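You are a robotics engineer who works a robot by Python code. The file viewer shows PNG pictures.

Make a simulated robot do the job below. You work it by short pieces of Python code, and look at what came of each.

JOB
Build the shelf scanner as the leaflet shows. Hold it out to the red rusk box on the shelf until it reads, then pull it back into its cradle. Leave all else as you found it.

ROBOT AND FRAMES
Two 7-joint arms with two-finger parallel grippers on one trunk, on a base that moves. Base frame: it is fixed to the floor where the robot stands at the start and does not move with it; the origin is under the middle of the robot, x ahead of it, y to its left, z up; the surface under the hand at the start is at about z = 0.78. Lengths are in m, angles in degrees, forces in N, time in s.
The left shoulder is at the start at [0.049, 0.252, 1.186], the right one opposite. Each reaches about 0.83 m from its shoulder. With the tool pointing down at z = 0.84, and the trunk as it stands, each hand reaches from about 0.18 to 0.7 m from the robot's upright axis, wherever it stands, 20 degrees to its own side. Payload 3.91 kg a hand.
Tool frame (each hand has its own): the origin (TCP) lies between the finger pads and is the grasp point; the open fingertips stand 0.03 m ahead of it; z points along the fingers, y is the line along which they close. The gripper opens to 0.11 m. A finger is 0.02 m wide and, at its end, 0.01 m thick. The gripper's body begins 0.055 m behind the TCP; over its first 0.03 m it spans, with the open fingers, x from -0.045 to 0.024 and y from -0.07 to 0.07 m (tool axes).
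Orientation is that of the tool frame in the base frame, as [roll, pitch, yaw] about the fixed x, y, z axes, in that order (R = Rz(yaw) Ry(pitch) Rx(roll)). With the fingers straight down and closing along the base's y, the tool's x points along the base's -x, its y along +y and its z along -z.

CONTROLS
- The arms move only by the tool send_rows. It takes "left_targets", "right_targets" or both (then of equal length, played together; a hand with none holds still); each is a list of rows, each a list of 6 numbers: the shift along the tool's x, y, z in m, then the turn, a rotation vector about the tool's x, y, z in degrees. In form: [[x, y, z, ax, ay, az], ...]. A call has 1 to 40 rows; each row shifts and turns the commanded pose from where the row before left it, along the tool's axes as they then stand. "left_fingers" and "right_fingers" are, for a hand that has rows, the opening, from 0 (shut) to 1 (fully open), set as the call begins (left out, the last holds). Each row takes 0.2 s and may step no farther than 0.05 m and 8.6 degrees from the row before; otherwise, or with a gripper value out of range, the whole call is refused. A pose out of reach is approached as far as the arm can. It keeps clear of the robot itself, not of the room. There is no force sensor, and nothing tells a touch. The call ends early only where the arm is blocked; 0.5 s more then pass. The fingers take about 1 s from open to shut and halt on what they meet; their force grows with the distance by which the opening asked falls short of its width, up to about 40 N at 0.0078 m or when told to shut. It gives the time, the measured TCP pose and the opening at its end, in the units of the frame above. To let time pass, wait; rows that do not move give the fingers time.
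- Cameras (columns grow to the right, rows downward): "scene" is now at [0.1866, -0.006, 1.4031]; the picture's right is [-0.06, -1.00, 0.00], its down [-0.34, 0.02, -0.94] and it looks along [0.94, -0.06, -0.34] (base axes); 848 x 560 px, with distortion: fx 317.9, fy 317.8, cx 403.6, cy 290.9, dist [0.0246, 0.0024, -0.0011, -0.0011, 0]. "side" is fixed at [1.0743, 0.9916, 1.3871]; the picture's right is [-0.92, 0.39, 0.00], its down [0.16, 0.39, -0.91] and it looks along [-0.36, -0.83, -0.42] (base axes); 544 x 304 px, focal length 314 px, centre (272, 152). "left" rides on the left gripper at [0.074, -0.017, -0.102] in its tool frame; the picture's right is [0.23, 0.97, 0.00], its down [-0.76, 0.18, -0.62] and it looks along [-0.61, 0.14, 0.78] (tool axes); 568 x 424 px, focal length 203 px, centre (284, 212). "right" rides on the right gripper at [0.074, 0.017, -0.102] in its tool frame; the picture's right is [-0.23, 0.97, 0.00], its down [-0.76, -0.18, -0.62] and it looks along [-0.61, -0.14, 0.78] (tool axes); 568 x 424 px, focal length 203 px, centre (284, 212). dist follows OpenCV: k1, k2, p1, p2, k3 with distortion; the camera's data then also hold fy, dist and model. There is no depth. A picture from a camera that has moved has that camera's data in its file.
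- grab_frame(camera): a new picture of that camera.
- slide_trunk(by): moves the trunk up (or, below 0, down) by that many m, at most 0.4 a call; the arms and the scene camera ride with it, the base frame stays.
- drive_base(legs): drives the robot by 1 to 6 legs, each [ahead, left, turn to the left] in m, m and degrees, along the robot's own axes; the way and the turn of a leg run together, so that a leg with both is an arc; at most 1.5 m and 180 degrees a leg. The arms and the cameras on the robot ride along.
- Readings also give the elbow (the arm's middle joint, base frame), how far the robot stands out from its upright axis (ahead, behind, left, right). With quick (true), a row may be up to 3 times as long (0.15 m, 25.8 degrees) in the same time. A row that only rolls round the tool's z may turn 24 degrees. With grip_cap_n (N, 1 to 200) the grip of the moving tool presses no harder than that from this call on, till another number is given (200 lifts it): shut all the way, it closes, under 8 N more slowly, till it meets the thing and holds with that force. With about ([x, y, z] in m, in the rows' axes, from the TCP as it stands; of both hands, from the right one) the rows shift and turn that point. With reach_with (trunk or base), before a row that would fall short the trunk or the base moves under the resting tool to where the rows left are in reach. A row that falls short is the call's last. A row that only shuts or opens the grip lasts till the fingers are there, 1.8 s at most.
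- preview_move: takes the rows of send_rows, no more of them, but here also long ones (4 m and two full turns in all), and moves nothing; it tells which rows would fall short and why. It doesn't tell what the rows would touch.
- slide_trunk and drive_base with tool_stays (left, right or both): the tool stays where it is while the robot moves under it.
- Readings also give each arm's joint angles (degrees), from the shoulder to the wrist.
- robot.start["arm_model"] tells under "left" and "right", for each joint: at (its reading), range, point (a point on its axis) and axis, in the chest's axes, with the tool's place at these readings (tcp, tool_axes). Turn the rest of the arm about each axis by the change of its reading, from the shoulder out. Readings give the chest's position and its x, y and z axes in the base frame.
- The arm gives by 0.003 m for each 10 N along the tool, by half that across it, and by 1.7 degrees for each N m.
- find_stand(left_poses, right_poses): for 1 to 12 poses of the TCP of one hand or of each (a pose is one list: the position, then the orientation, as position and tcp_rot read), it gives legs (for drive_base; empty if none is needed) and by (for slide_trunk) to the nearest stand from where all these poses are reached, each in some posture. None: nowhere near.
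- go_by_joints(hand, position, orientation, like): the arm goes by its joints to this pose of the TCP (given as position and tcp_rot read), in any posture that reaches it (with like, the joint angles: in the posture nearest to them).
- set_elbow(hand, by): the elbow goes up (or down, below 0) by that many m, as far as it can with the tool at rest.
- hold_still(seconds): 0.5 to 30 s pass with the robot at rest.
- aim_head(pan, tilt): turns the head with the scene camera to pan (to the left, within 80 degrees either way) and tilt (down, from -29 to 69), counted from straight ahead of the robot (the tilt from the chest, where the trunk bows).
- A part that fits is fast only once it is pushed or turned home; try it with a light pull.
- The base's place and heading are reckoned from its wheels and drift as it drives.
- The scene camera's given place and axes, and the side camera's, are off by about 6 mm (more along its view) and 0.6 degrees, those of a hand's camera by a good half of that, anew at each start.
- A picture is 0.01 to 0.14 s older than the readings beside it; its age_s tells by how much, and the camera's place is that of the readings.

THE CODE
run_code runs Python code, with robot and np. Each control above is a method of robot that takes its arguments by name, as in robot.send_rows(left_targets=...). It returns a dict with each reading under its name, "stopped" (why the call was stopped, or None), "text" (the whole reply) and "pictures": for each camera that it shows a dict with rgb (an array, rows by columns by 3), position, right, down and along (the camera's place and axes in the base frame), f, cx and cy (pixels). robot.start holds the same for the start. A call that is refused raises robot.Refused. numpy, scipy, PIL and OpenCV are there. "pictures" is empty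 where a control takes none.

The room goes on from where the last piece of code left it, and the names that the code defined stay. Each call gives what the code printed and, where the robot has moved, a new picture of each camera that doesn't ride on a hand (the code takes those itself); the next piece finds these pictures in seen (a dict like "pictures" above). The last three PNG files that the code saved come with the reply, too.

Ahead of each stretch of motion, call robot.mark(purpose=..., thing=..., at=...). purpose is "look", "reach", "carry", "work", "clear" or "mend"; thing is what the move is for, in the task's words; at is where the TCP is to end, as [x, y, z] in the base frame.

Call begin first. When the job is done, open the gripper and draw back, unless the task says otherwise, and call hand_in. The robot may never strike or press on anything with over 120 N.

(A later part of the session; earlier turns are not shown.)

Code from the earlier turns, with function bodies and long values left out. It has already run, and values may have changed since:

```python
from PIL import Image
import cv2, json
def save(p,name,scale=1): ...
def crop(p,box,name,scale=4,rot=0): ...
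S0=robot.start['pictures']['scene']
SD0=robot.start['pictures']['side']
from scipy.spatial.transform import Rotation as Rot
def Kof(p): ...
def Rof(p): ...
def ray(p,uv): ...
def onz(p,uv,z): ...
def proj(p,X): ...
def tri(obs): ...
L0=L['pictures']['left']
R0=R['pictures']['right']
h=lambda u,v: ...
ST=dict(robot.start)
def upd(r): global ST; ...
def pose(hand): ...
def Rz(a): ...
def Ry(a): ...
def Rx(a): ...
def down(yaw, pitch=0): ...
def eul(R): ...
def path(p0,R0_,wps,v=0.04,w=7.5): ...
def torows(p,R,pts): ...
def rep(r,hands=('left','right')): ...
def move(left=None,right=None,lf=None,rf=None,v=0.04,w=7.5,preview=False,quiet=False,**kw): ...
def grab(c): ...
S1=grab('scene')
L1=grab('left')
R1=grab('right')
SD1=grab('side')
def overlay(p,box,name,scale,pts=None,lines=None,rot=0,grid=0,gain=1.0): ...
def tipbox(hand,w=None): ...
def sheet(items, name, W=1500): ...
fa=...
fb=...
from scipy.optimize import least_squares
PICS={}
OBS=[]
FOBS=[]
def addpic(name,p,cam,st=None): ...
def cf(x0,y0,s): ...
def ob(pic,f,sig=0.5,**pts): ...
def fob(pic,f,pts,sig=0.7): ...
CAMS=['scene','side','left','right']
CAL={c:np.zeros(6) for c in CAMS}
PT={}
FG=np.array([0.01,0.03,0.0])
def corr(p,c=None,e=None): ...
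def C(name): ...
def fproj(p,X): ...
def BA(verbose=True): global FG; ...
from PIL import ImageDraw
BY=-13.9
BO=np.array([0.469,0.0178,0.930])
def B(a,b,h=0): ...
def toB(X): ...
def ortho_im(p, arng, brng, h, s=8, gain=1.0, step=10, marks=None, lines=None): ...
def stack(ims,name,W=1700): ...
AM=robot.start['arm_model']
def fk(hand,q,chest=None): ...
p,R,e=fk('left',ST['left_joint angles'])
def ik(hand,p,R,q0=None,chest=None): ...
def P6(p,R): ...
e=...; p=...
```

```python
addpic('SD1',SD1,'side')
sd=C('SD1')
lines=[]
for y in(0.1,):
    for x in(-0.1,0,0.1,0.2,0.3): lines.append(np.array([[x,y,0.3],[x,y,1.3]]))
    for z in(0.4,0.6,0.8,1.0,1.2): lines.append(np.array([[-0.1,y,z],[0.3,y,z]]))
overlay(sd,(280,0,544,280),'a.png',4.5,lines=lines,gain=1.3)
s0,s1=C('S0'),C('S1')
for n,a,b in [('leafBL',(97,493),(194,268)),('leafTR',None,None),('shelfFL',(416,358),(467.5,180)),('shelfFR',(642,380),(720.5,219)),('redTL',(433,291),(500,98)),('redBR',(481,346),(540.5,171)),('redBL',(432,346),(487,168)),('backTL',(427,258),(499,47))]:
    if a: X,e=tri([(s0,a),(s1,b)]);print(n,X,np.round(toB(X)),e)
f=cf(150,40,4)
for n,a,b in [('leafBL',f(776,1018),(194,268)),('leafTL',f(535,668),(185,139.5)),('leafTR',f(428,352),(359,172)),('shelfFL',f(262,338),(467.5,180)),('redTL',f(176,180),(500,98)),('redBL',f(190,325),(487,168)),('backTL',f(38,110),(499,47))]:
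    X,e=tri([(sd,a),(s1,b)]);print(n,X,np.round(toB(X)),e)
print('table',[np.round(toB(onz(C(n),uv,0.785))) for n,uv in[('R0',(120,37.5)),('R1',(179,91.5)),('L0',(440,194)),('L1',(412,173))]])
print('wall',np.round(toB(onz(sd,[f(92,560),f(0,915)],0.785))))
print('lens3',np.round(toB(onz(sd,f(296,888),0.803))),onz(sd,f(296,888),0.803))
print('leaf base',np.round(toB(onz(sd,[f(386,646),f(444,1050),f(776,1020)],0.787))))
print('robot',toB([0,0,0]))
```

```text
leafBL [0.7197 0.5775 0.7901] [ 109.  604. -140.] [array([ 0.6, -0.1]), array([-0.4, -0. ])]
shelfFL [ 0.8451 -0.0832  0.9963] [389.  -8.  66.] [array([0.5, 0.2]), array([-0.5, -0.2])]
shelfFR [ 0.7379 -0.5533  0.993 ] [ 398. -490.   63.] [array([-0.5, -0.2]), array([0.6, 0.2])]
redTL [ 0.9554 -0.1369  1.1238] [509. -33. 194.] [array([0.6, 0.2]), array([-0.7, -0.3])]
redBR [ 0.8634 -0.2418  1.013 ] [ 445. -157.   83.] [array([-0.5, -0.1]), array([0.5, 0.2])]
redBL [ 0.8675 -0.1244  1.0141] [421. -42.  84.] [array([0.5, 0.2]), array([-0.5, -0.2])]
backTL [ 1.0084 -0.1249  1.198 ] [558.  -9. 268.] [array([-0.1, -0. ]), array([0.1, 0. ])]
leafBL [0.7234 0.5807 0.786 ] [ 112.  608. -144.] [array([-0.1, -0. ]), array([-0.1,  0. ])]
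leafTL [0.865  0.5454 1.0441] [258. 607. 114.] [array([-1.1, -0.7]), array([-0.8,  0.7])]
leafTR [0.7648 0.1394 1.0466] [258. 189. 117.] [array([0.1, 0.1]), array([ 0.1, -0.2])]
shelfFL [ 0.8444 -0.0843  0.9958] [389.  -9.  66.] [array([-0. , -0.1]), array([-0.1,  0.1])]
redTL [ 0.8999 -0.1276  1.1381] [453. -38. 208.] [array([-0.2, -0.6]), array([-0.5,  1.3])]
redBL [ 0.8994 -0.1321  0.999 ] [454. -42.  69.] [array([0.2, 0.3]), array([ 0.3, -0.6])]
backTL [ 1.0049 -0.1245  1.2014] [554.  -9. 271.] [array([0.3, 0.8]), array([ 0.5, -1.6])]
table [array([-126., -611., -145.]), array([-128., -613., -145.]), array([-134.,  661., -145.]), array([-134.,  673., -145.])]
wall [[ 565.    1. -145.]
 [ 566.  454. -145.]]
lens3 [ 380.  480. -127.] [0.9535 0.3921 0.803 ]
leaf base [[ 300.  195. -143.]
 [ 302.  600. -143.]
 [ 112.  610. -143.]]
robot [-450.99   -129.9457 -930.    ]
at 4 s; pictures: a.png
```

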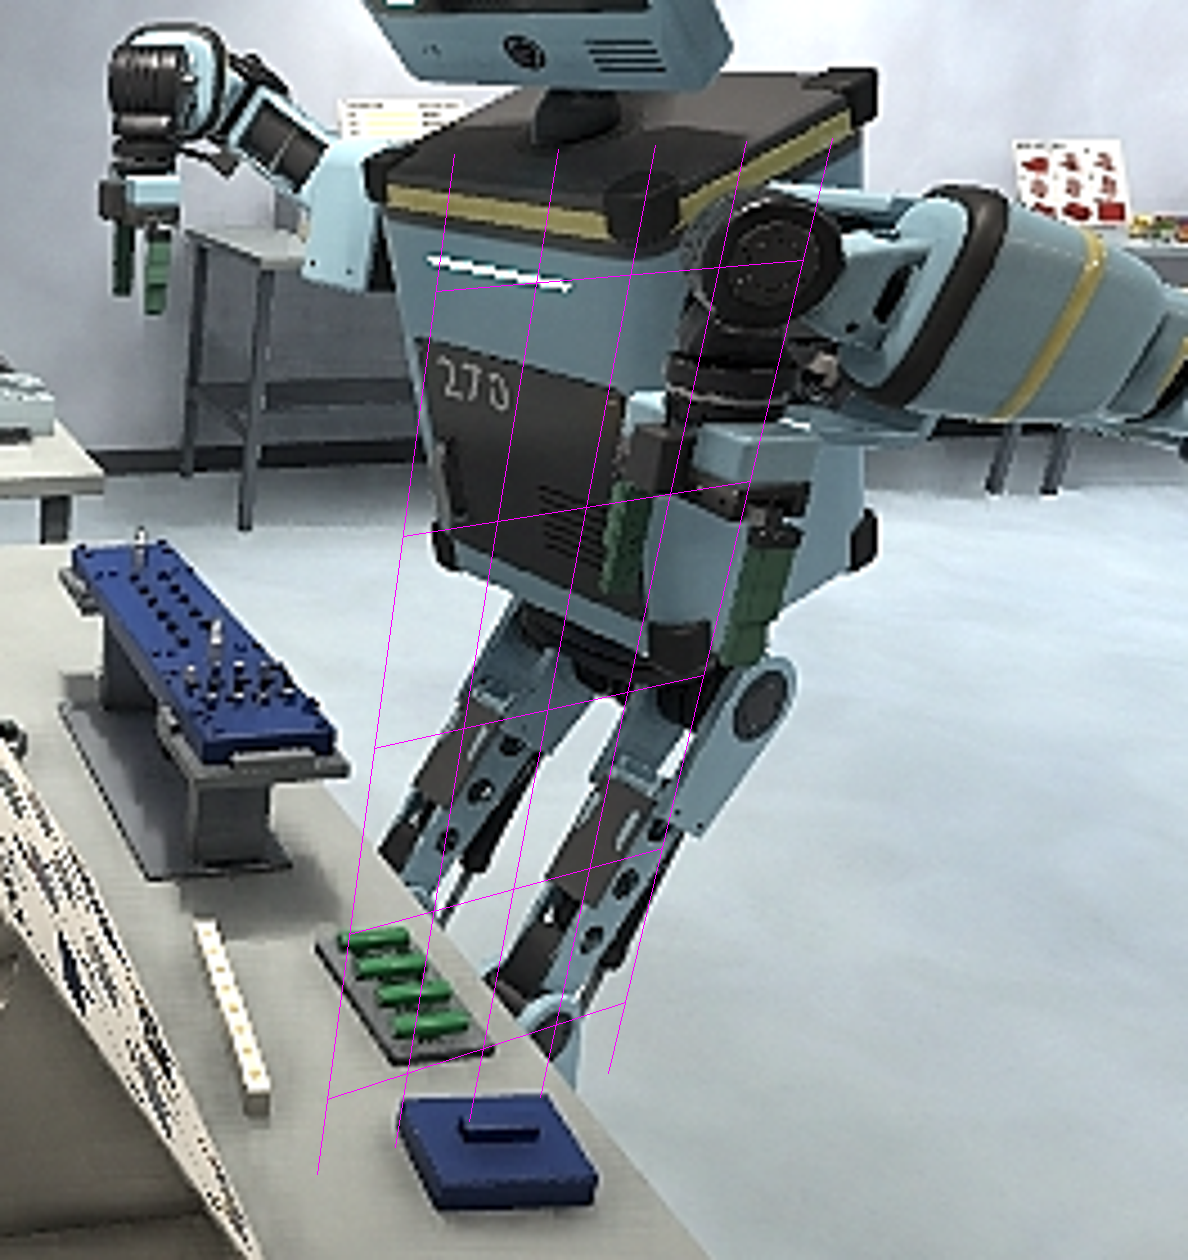

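```python
def ikm(hand,p,R,chest=None,seeds=None):
    sg=1 if hand=='left' else -1
    best=None
    for q0 in seeds or ([[80,50,-70,90,-100,80,j] for j in(-100,0,100)]):
        q,e=ik(hand,p,R,q0,chest)
        if best is None or e<best[1]-0.5: best=(q,e)
        if e<0.5: break
    return best
def chest_at(a0,b0,hd=BY,dz=0):
    pit=21.3-160*dz;cx=0.031-0.6*dz
    o=B(a0,b0);o[2]=0
    return (o+Rz(hd)@np.array([cx,0,1.194+dz]),Rz(hd)@Ry(pit))
tests=[('cell4','left',(-60,410,-110),90),('bayN','left',(-30,167,40),0),('bayN','left',(-30,167,40),180),('lid','left',(-47,516,-95),0),('lid','left',(-47,516,-95),180),('mod2','left',(134,-40,-110),45),('mod3','left',(237,44,-110),70),('mod1','right',(300,-416,-110),-15),('seat','right',(0,-60,40),-90),('seat','right',(0,-60,40),0),('bar1','left',(285,-30,-112),180),('bar1','left',(285,-30,-112),0),('bar2','left',(50,380,-112),90),('plate','right',(190,-368,-110),-90),('plateS','right',(0,0,50),-90),('nut2','right',(365,-570,-112),-60),('nutS','right',(0,-110,60),-120),('lens1','right',(-54,-350,-110),-90),('bump1','right',(-100,-180,-90),-90),('bump2','left',(230,130,-90),0)]
for st in[(-310,-130),(-330,-130)]:
  print(st)
  for n,hd,p,yw in tests:
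    q,e=ikm(hd,B(*p),down(BY+yw),chest_at(*st))
    q2,e2=ikm(hd,B(*p),down(BY+yw),chest_at(*st,dz=-0.1)) if e>1 else (q,0)
    print('  ',n,hd,yw,np.round(q),round(e,1),round(e2,1))
```

```text
(-310, -130)
   cell4 left 90 [ 22. 106. -52. 115. -97.  38. -69.] 0.0 0
   bayN left 0 [ 156.   69. -147.  144.  -89.   71. -113.] 13.3 43.3
   bayN left 180 [ 156.   69. -147.  144.  -89.   71.   67.] 13.3 43.3
   lid left 0 [-23. 127. -38.  95.  -2.  20. 120.] 0.0 0
   lid left 180 [ 20. 106. -50.  95. -71.  39. -11.] 0.0 0
   mod2 left 45 [  92.   26.  -96.   99. -110.   79.  -59.] 0.0 0
   mod3 left 70 [  92.   29.  -91.   79. -105.   77.  -59.] 0.0 0
   mod1 right -15 [  93.   31.  -88.   58.  -99.   75. -137.] 0.0 0
   seat right -90 [114.   1. -97. 110. -90.  83.  19.] 0.0 0
   seat right 0 [114.   1. -97. 110. -90.  83. -71.] 0.0 0
   bar1 left 180 [  94.   12.  -93.   56. -101.   76.   46.] 0.0 0
   bar1 left 0 [  96.   12.  -96.   56.  -98.   74. -134.] 0.0 0
   bar2 left 90 [  37.   83.  -42.  104. -104.   67.  -70.] 0.0 0
   plate right -90 [  85.   42.  -83.   93. -110.   80.  -39.] 0.0 0
   plateS right -90 [117.  -9. -97.  99. -86.  81.  17.] 0.0 0
   nut2 right -60 [  95.   21.  -88.   11.  -89.   68. -131.] 23.7 0.0
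   nutS right -120 [115.  10. -94. 119. -89.  85.  49.] 0.0 0
   lens1 right -90 [  56.   57.  -74.  141. -132.   91.  -11.] 0.0 0
   bump1 right -90 [  82.   19. -102.  135. -125.   95.   27.] 0.0 0
   bump2 left 0 [  91.   41.  -86.   84. -104.   79. -136.] 0.0 0
(-330, -130)
   cell4 left 90 [ 22. 103. -48. 113. -96.  42. -70.] 0.0 0
   bayN left 0 [  71.   74.  -53.  144.  -98.   97. -114.] 0.2 0
   bayN left 180 [ 70.  73. -52. 144. -98.  98.  66.] 0.2 0
   lid left 0 [-25. 127. -35.  93.  -6.  22. 126.] 0.0 0
   lid left 180 [ 20. 103. -46.  93. -74.  44. -10.] 0.0 0
   mod2 left 45 [  92.   25.  -96.   95. -108.   78.  -63.] 0.0 0
   mod3 left 70 [  93.   26.  -91.   72. -103.   76.  -62.] 0.0 0
   mod1 right -15 [  94.   27.  -89.   49.  -97.   75. -142.] 0.0 0
   seat right -90 [114.   2. -97. 107. -90.  83.  16.] 0.0 0
   seat right 0 [114.   2. -97. 107. -90.  83. -74.] 0.0 0
   bar1 left 180 [ 95.   8. -93.  46. -99.  75.  40.] 0.0 0
   bar1 left 0 [  96.    8.  -95.   46.  -97.   74. -140.] 0.0 0
   bar2 left 90 [  43.   80.  -45.  101. -104.   70.  -71.] 0.0 0
   plate right -90 [  87.   40.  -84.   88. -108.   79.  -42.] 0.0 0
   plateS right -90 [116.  -9. -97.  96. -86.  82.  14.] 0.0 0
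   nut2 right -60 [  95.   21.  -90.   11.  -88.   65. -130.] 36.6 0.0
   nutS right -120 [114.  11. -94. 116. -89.  86.  45.] 0.0 0
   lens1 right -90 [  59.   57.  -74.  137. -130.   90.  -13.] 0.0 0
   bump1 right -90 [  83.   21. -101.  133. -123.   93.   24.] 0.0 0
   bump2 left 0 [  92.   38.  -87.   78. -103.   79. -139.] 0.0 0
at 4 s; pictures: none, as the robot has not moved
```

```python
robot.mark(purpose='reach',thing='cells and scanner body (stand square to the table)',at=[0.545,0.30,1.08])
r=upd(robot.drive_base(legs=[[0.10,-0.012,-14.0]]))
r=upd(robot.aim_head(pan=15,tilt=58))
print(r['text'])
def snap(name,cam):
    p=grab(cam);addpic(name,p,cam);PICS[name]['stand']=STAND;return p
STAND=1
S2=snap('S2','scene');L2=snap('L2','left');R2=snap('R2','right')
save(L2,'l.png',2);save(R2,'r.png',2);save(S2,'s.png',2)
```

```text
clock: 7.0
left_position: [0.5462, 0.2975, 1.0802]
left_tcp_rot: [179.8, 0.2, 152.9]
left_grip_width: 0.1098
left_joint angles: [119.6, 85.3, -83.2, 122.4, -81.4, 102.4, -155.3]
left_elbow: [0.3366, 0.5126, 1.2025]
right_position: [0.3037, -0.449, 1.1485]
right_tcp_rot: [179.9, 0.1, 152.8]
right_grip_width: 0.1101
right_joint angles: [25.1, 109.0, 19.1, 132.6, -60.5, 93.1, -120.6]
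right_elbow: [0.0281, -0.5896, 1.3071]
trunk travel left (down, up): [-0.446, 0.068]
robot x, y, heading: [0.0936, -0.0227, -13.8]
stands out: [0.411, 0.28, 0.649, 0.642]
chest position: [0.1275, -0.0336, 1.195]
chest axes: [[0.9054, -0.2227, -0.3614], [0.2388, 0.9711, 0.0], [0.3509, -0.0863, 0.9324]]
head pan, tilt: [14.9, 58.0]
at 7 s; pictures: scene, side, l.png, r.png, s.png
```

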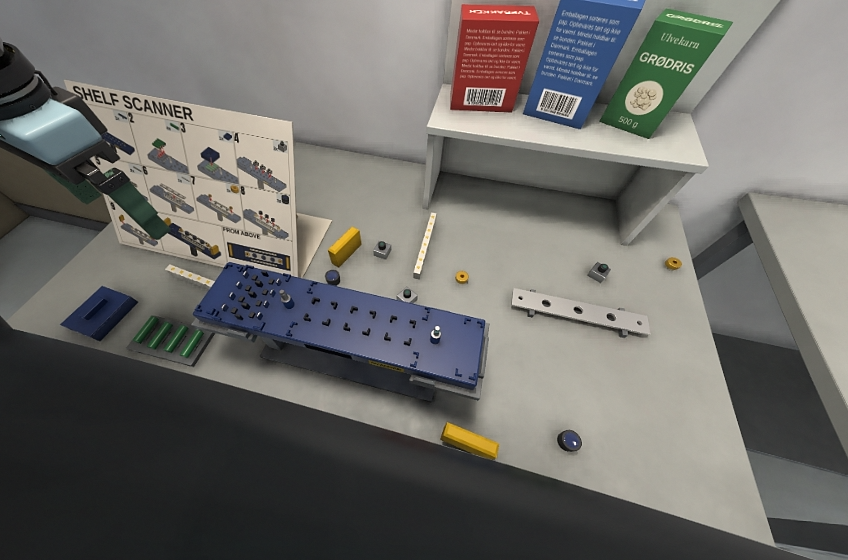

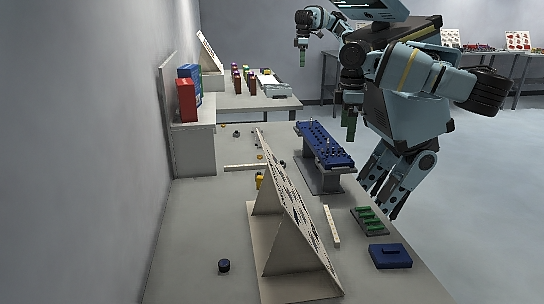

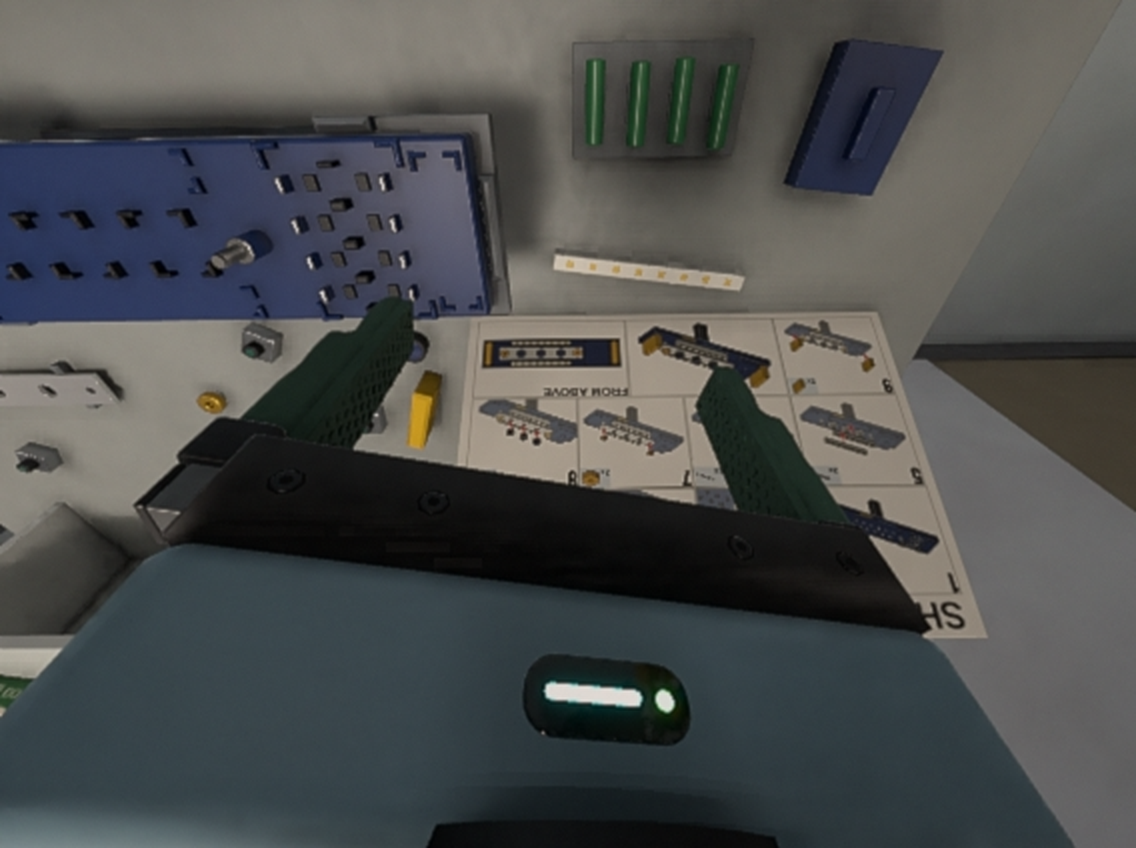

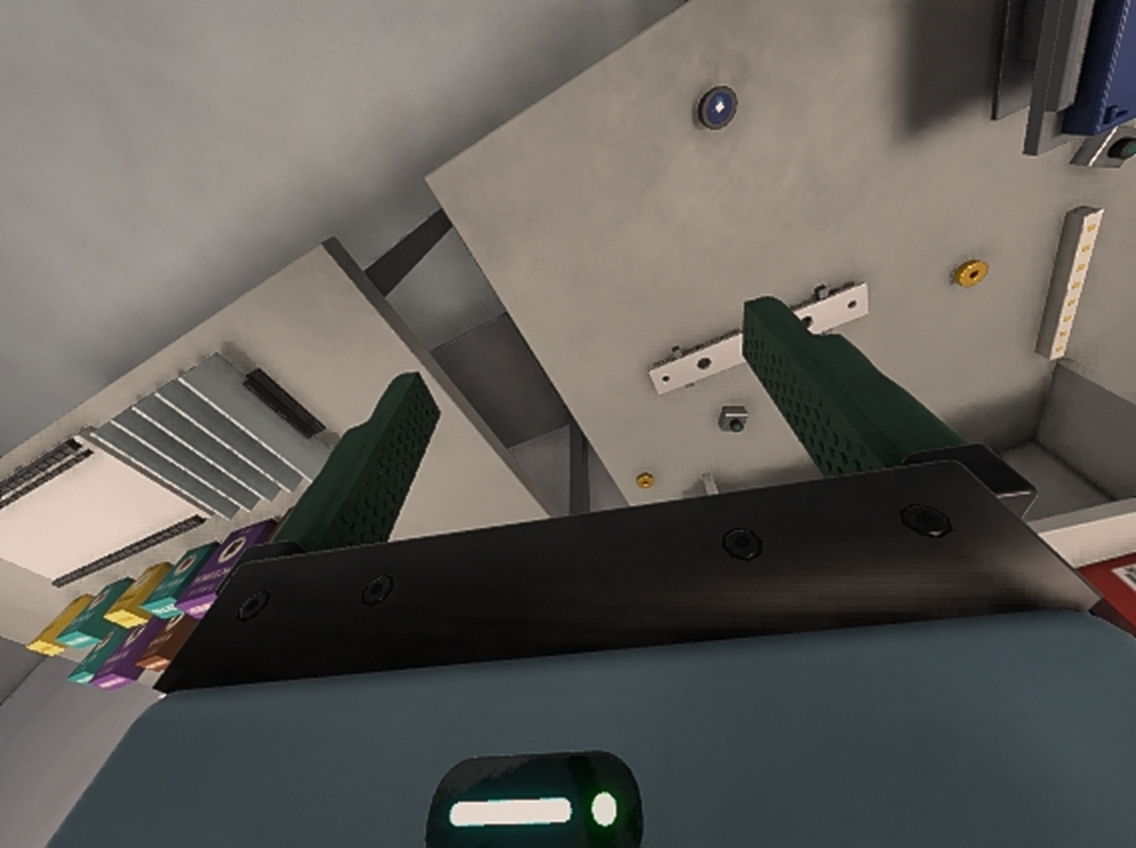

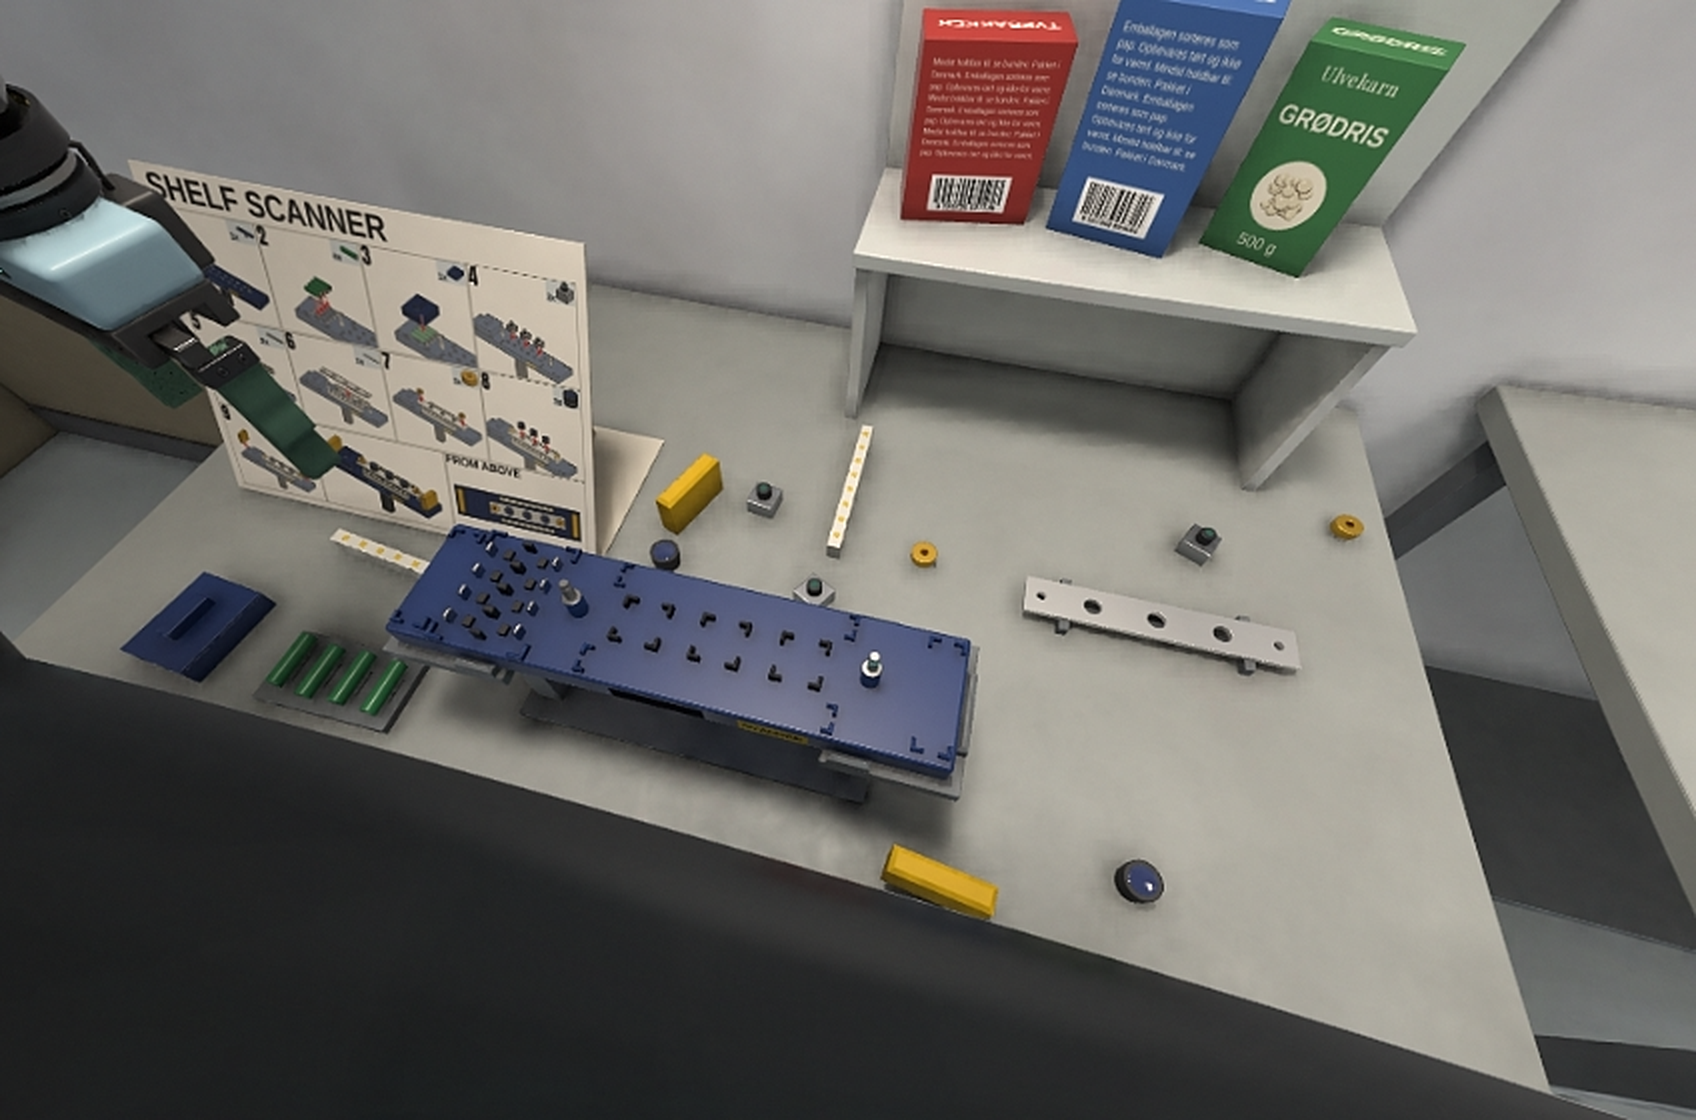

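```python
def plane_im(p,O,U,V,nu,nv,gain=1):
    uu,vv=np.meshgrid((np.arange(nu)+.5)/nu,(np.arange(nv)+.5)/nv)
    X=O+uu.ravel()[:,None]*U+vv.ravel()[:,None]*V
    uv=fproj(p,X).reshape(nv,nu,2).astype(np.float32)-0.5
    return Image.fromarray(cv2.remap(np.clip(p['rgb']*float(gain),0,255).astype(np.uint8),uv[...,0],uv[...,1],cv2.INTER_LANCZOS4))
LO,LU,LV=B(258,607,115),B(258,189,115)-B(258,607,115),B(111,607,-143)-B(258,607,115)
plane_im(C('L2'),LO,LU,LV,1500,1060,1.5).save('a.png')
plane_im(C('S2'),LO,LU,LV,1500,1060,1.1).save('b.png')
overlay(L2,(270,10,480,160),'c.png',7,gain=1.6,rot=180)
```

```text
at 7 s; pictures: a.png, b.png, c.png
```

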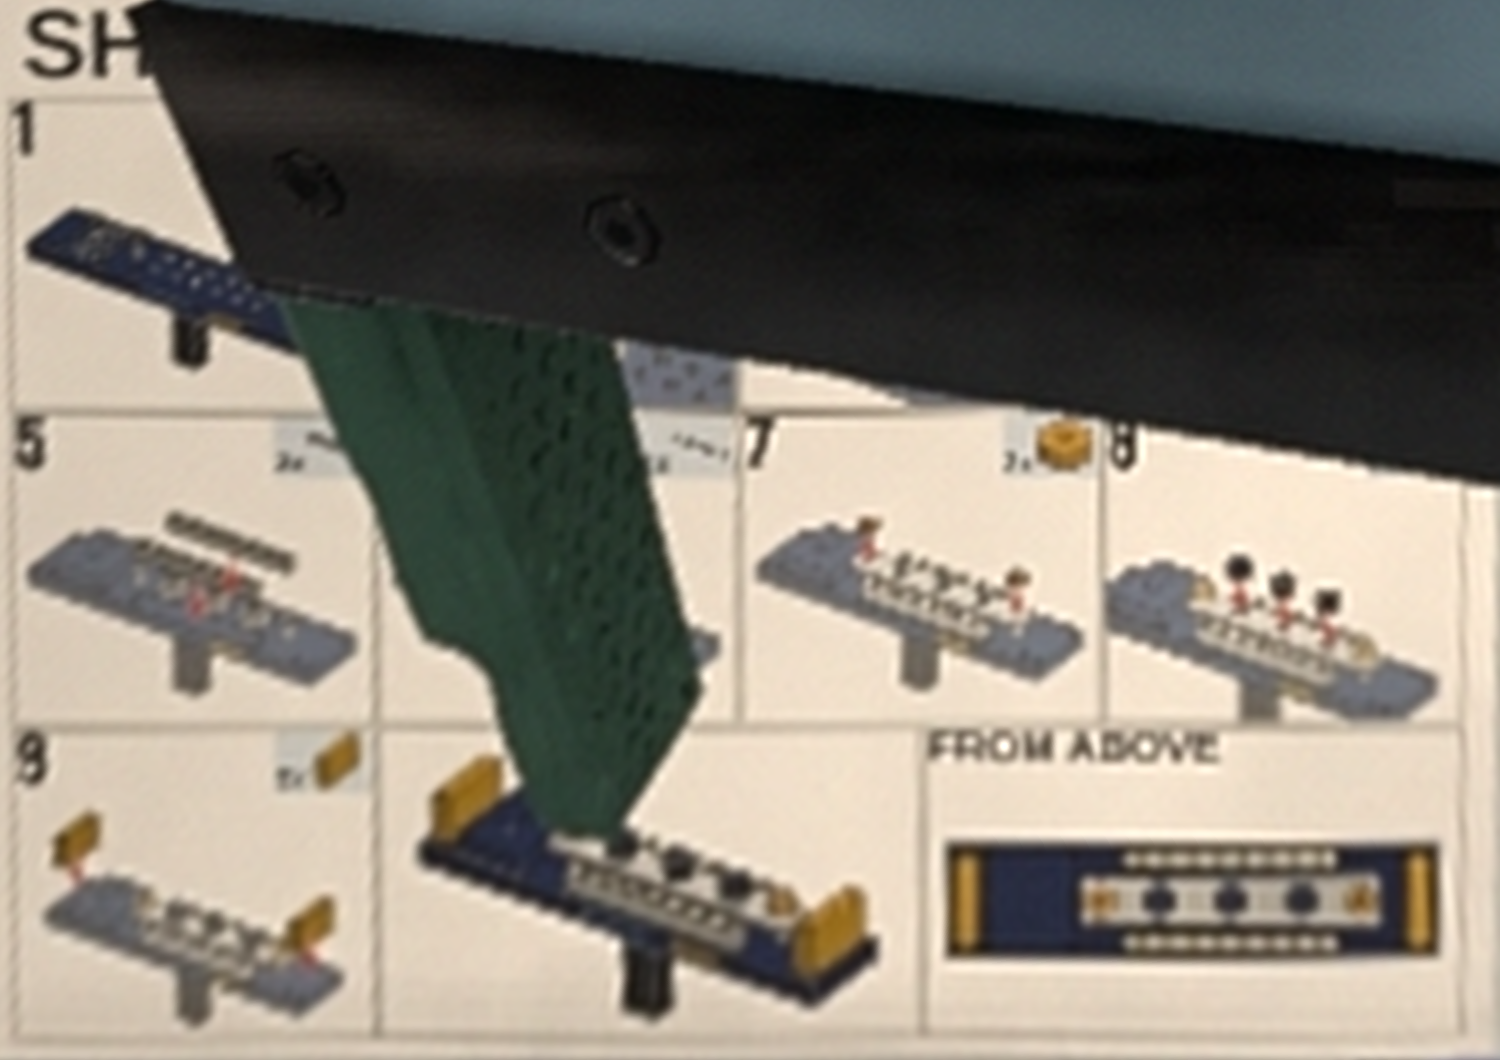

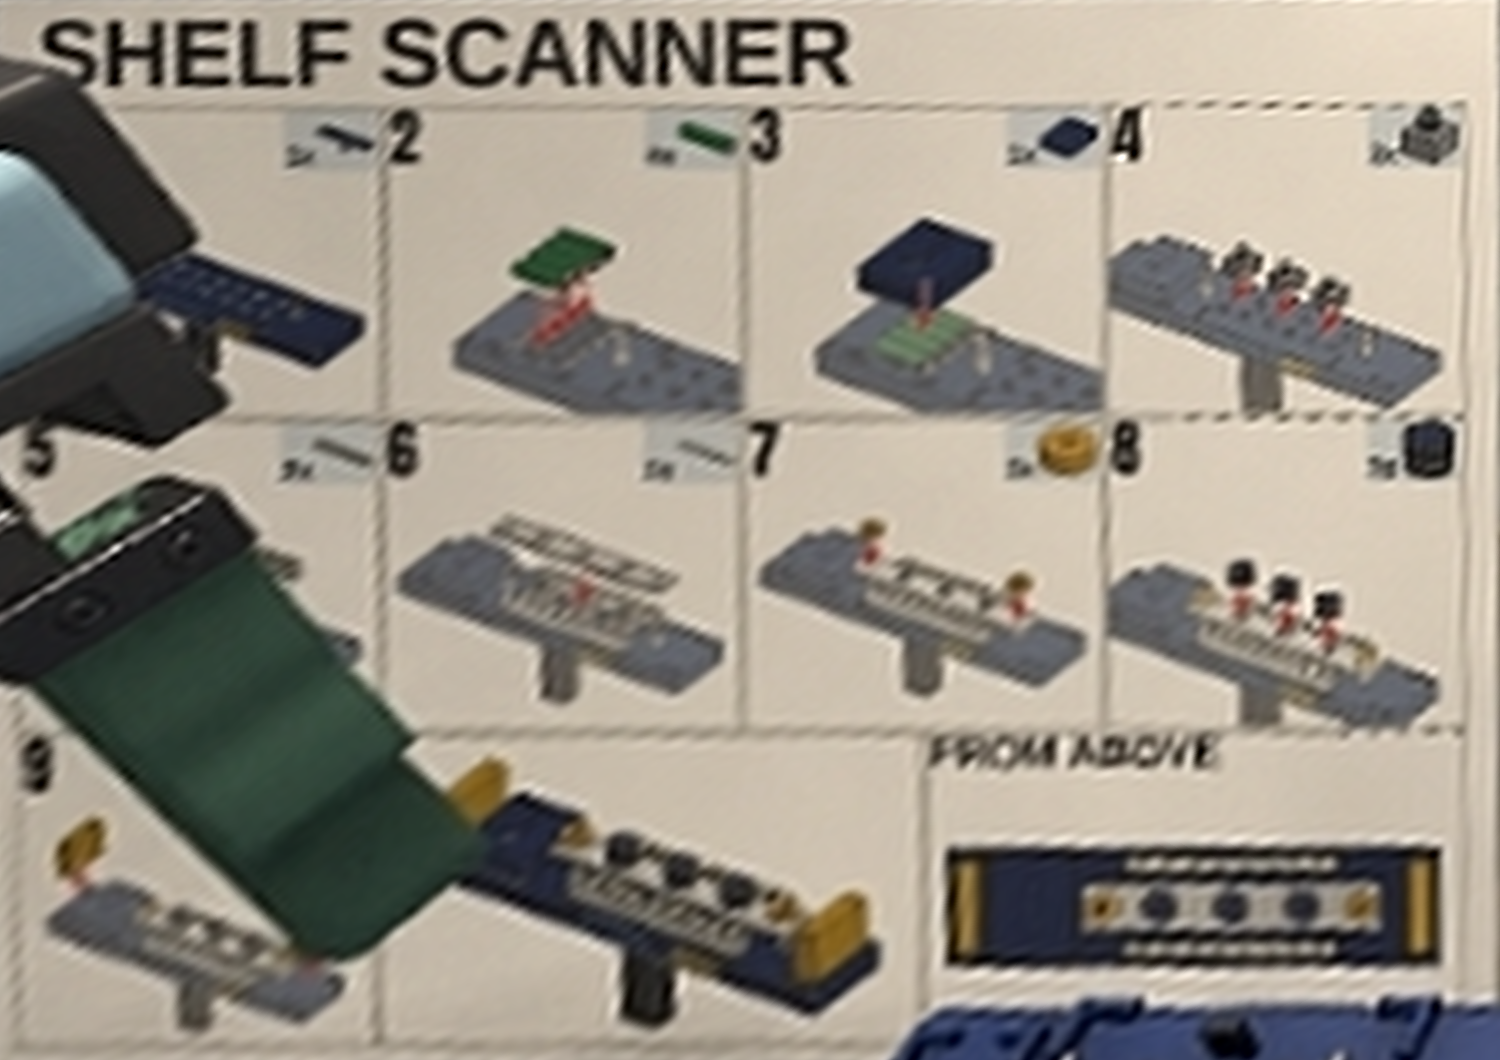

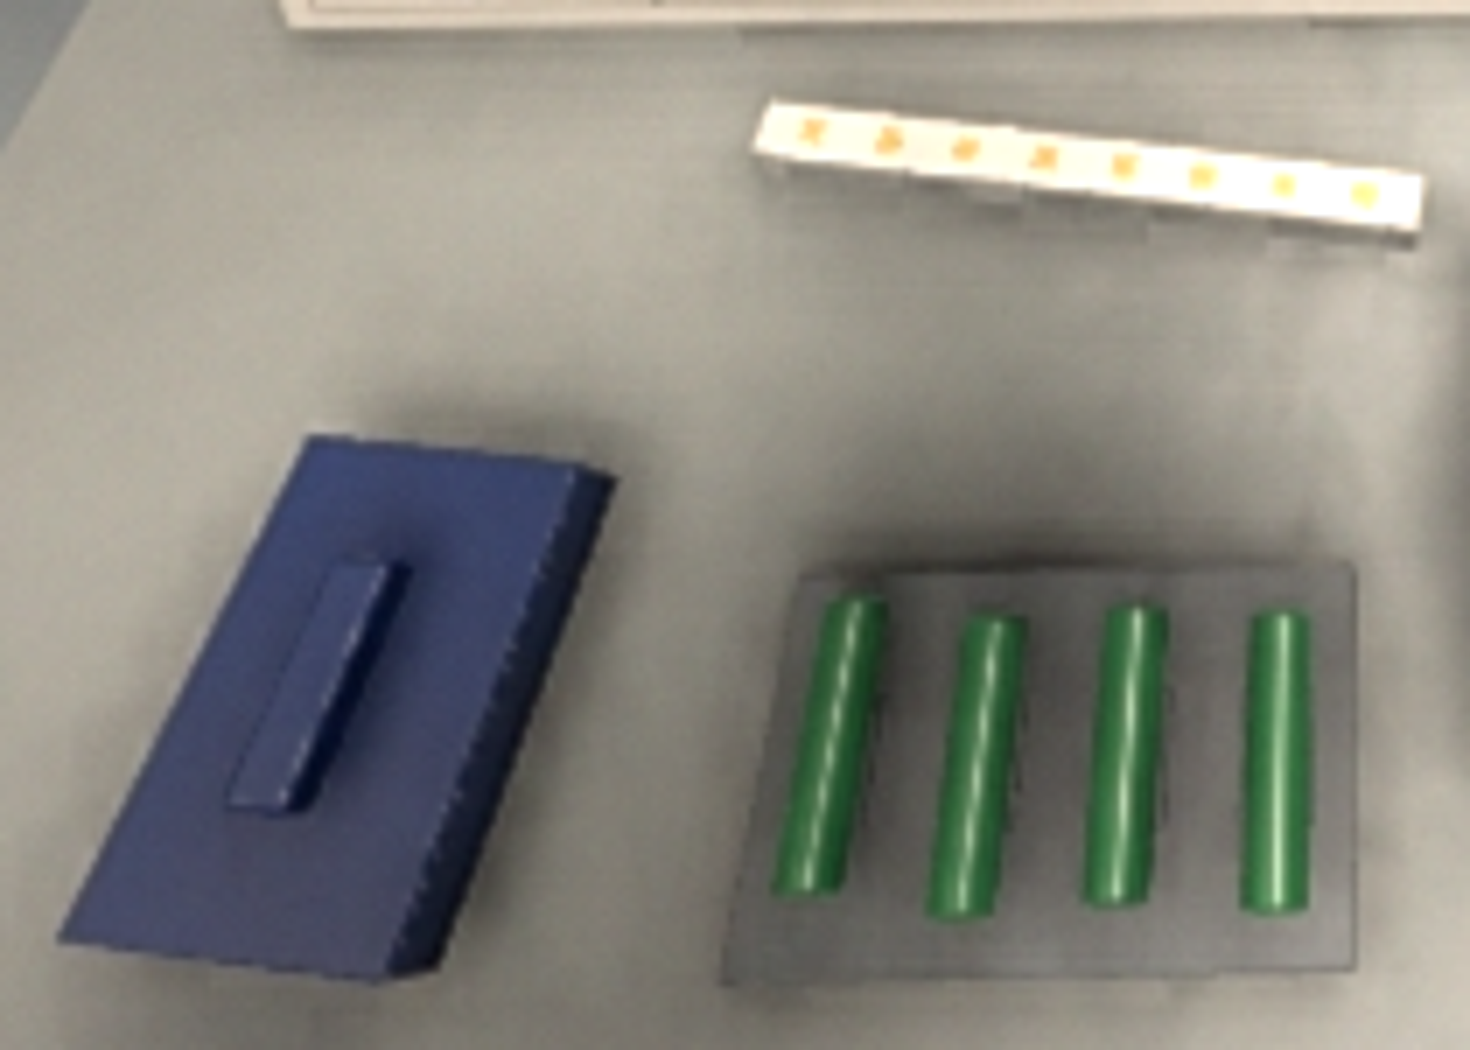

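```python
overlay(L2,(80,50,260,170),'a.png',8,gain=1.7)
fb=sheet([(S2,(185,215,345,340),7,1.2),(S2,(420,315,495,395),5,1.2),(S2,(505,245,690,345),4),(S2,(365,230,480,310),4),(S2,(555,425,585,455),6)],'b.png')
fc=sheet([(R2,(315,125,505,250),6,1.2),(R2,(340,35,380,75),8,1.2),(L2,(0,155,150,245),6,1.5),(S2,(55,280,215,370),3.7,1.3)],'c.png')
```

```text
at 7 s; pictures: a.png, b.png, c.png
```

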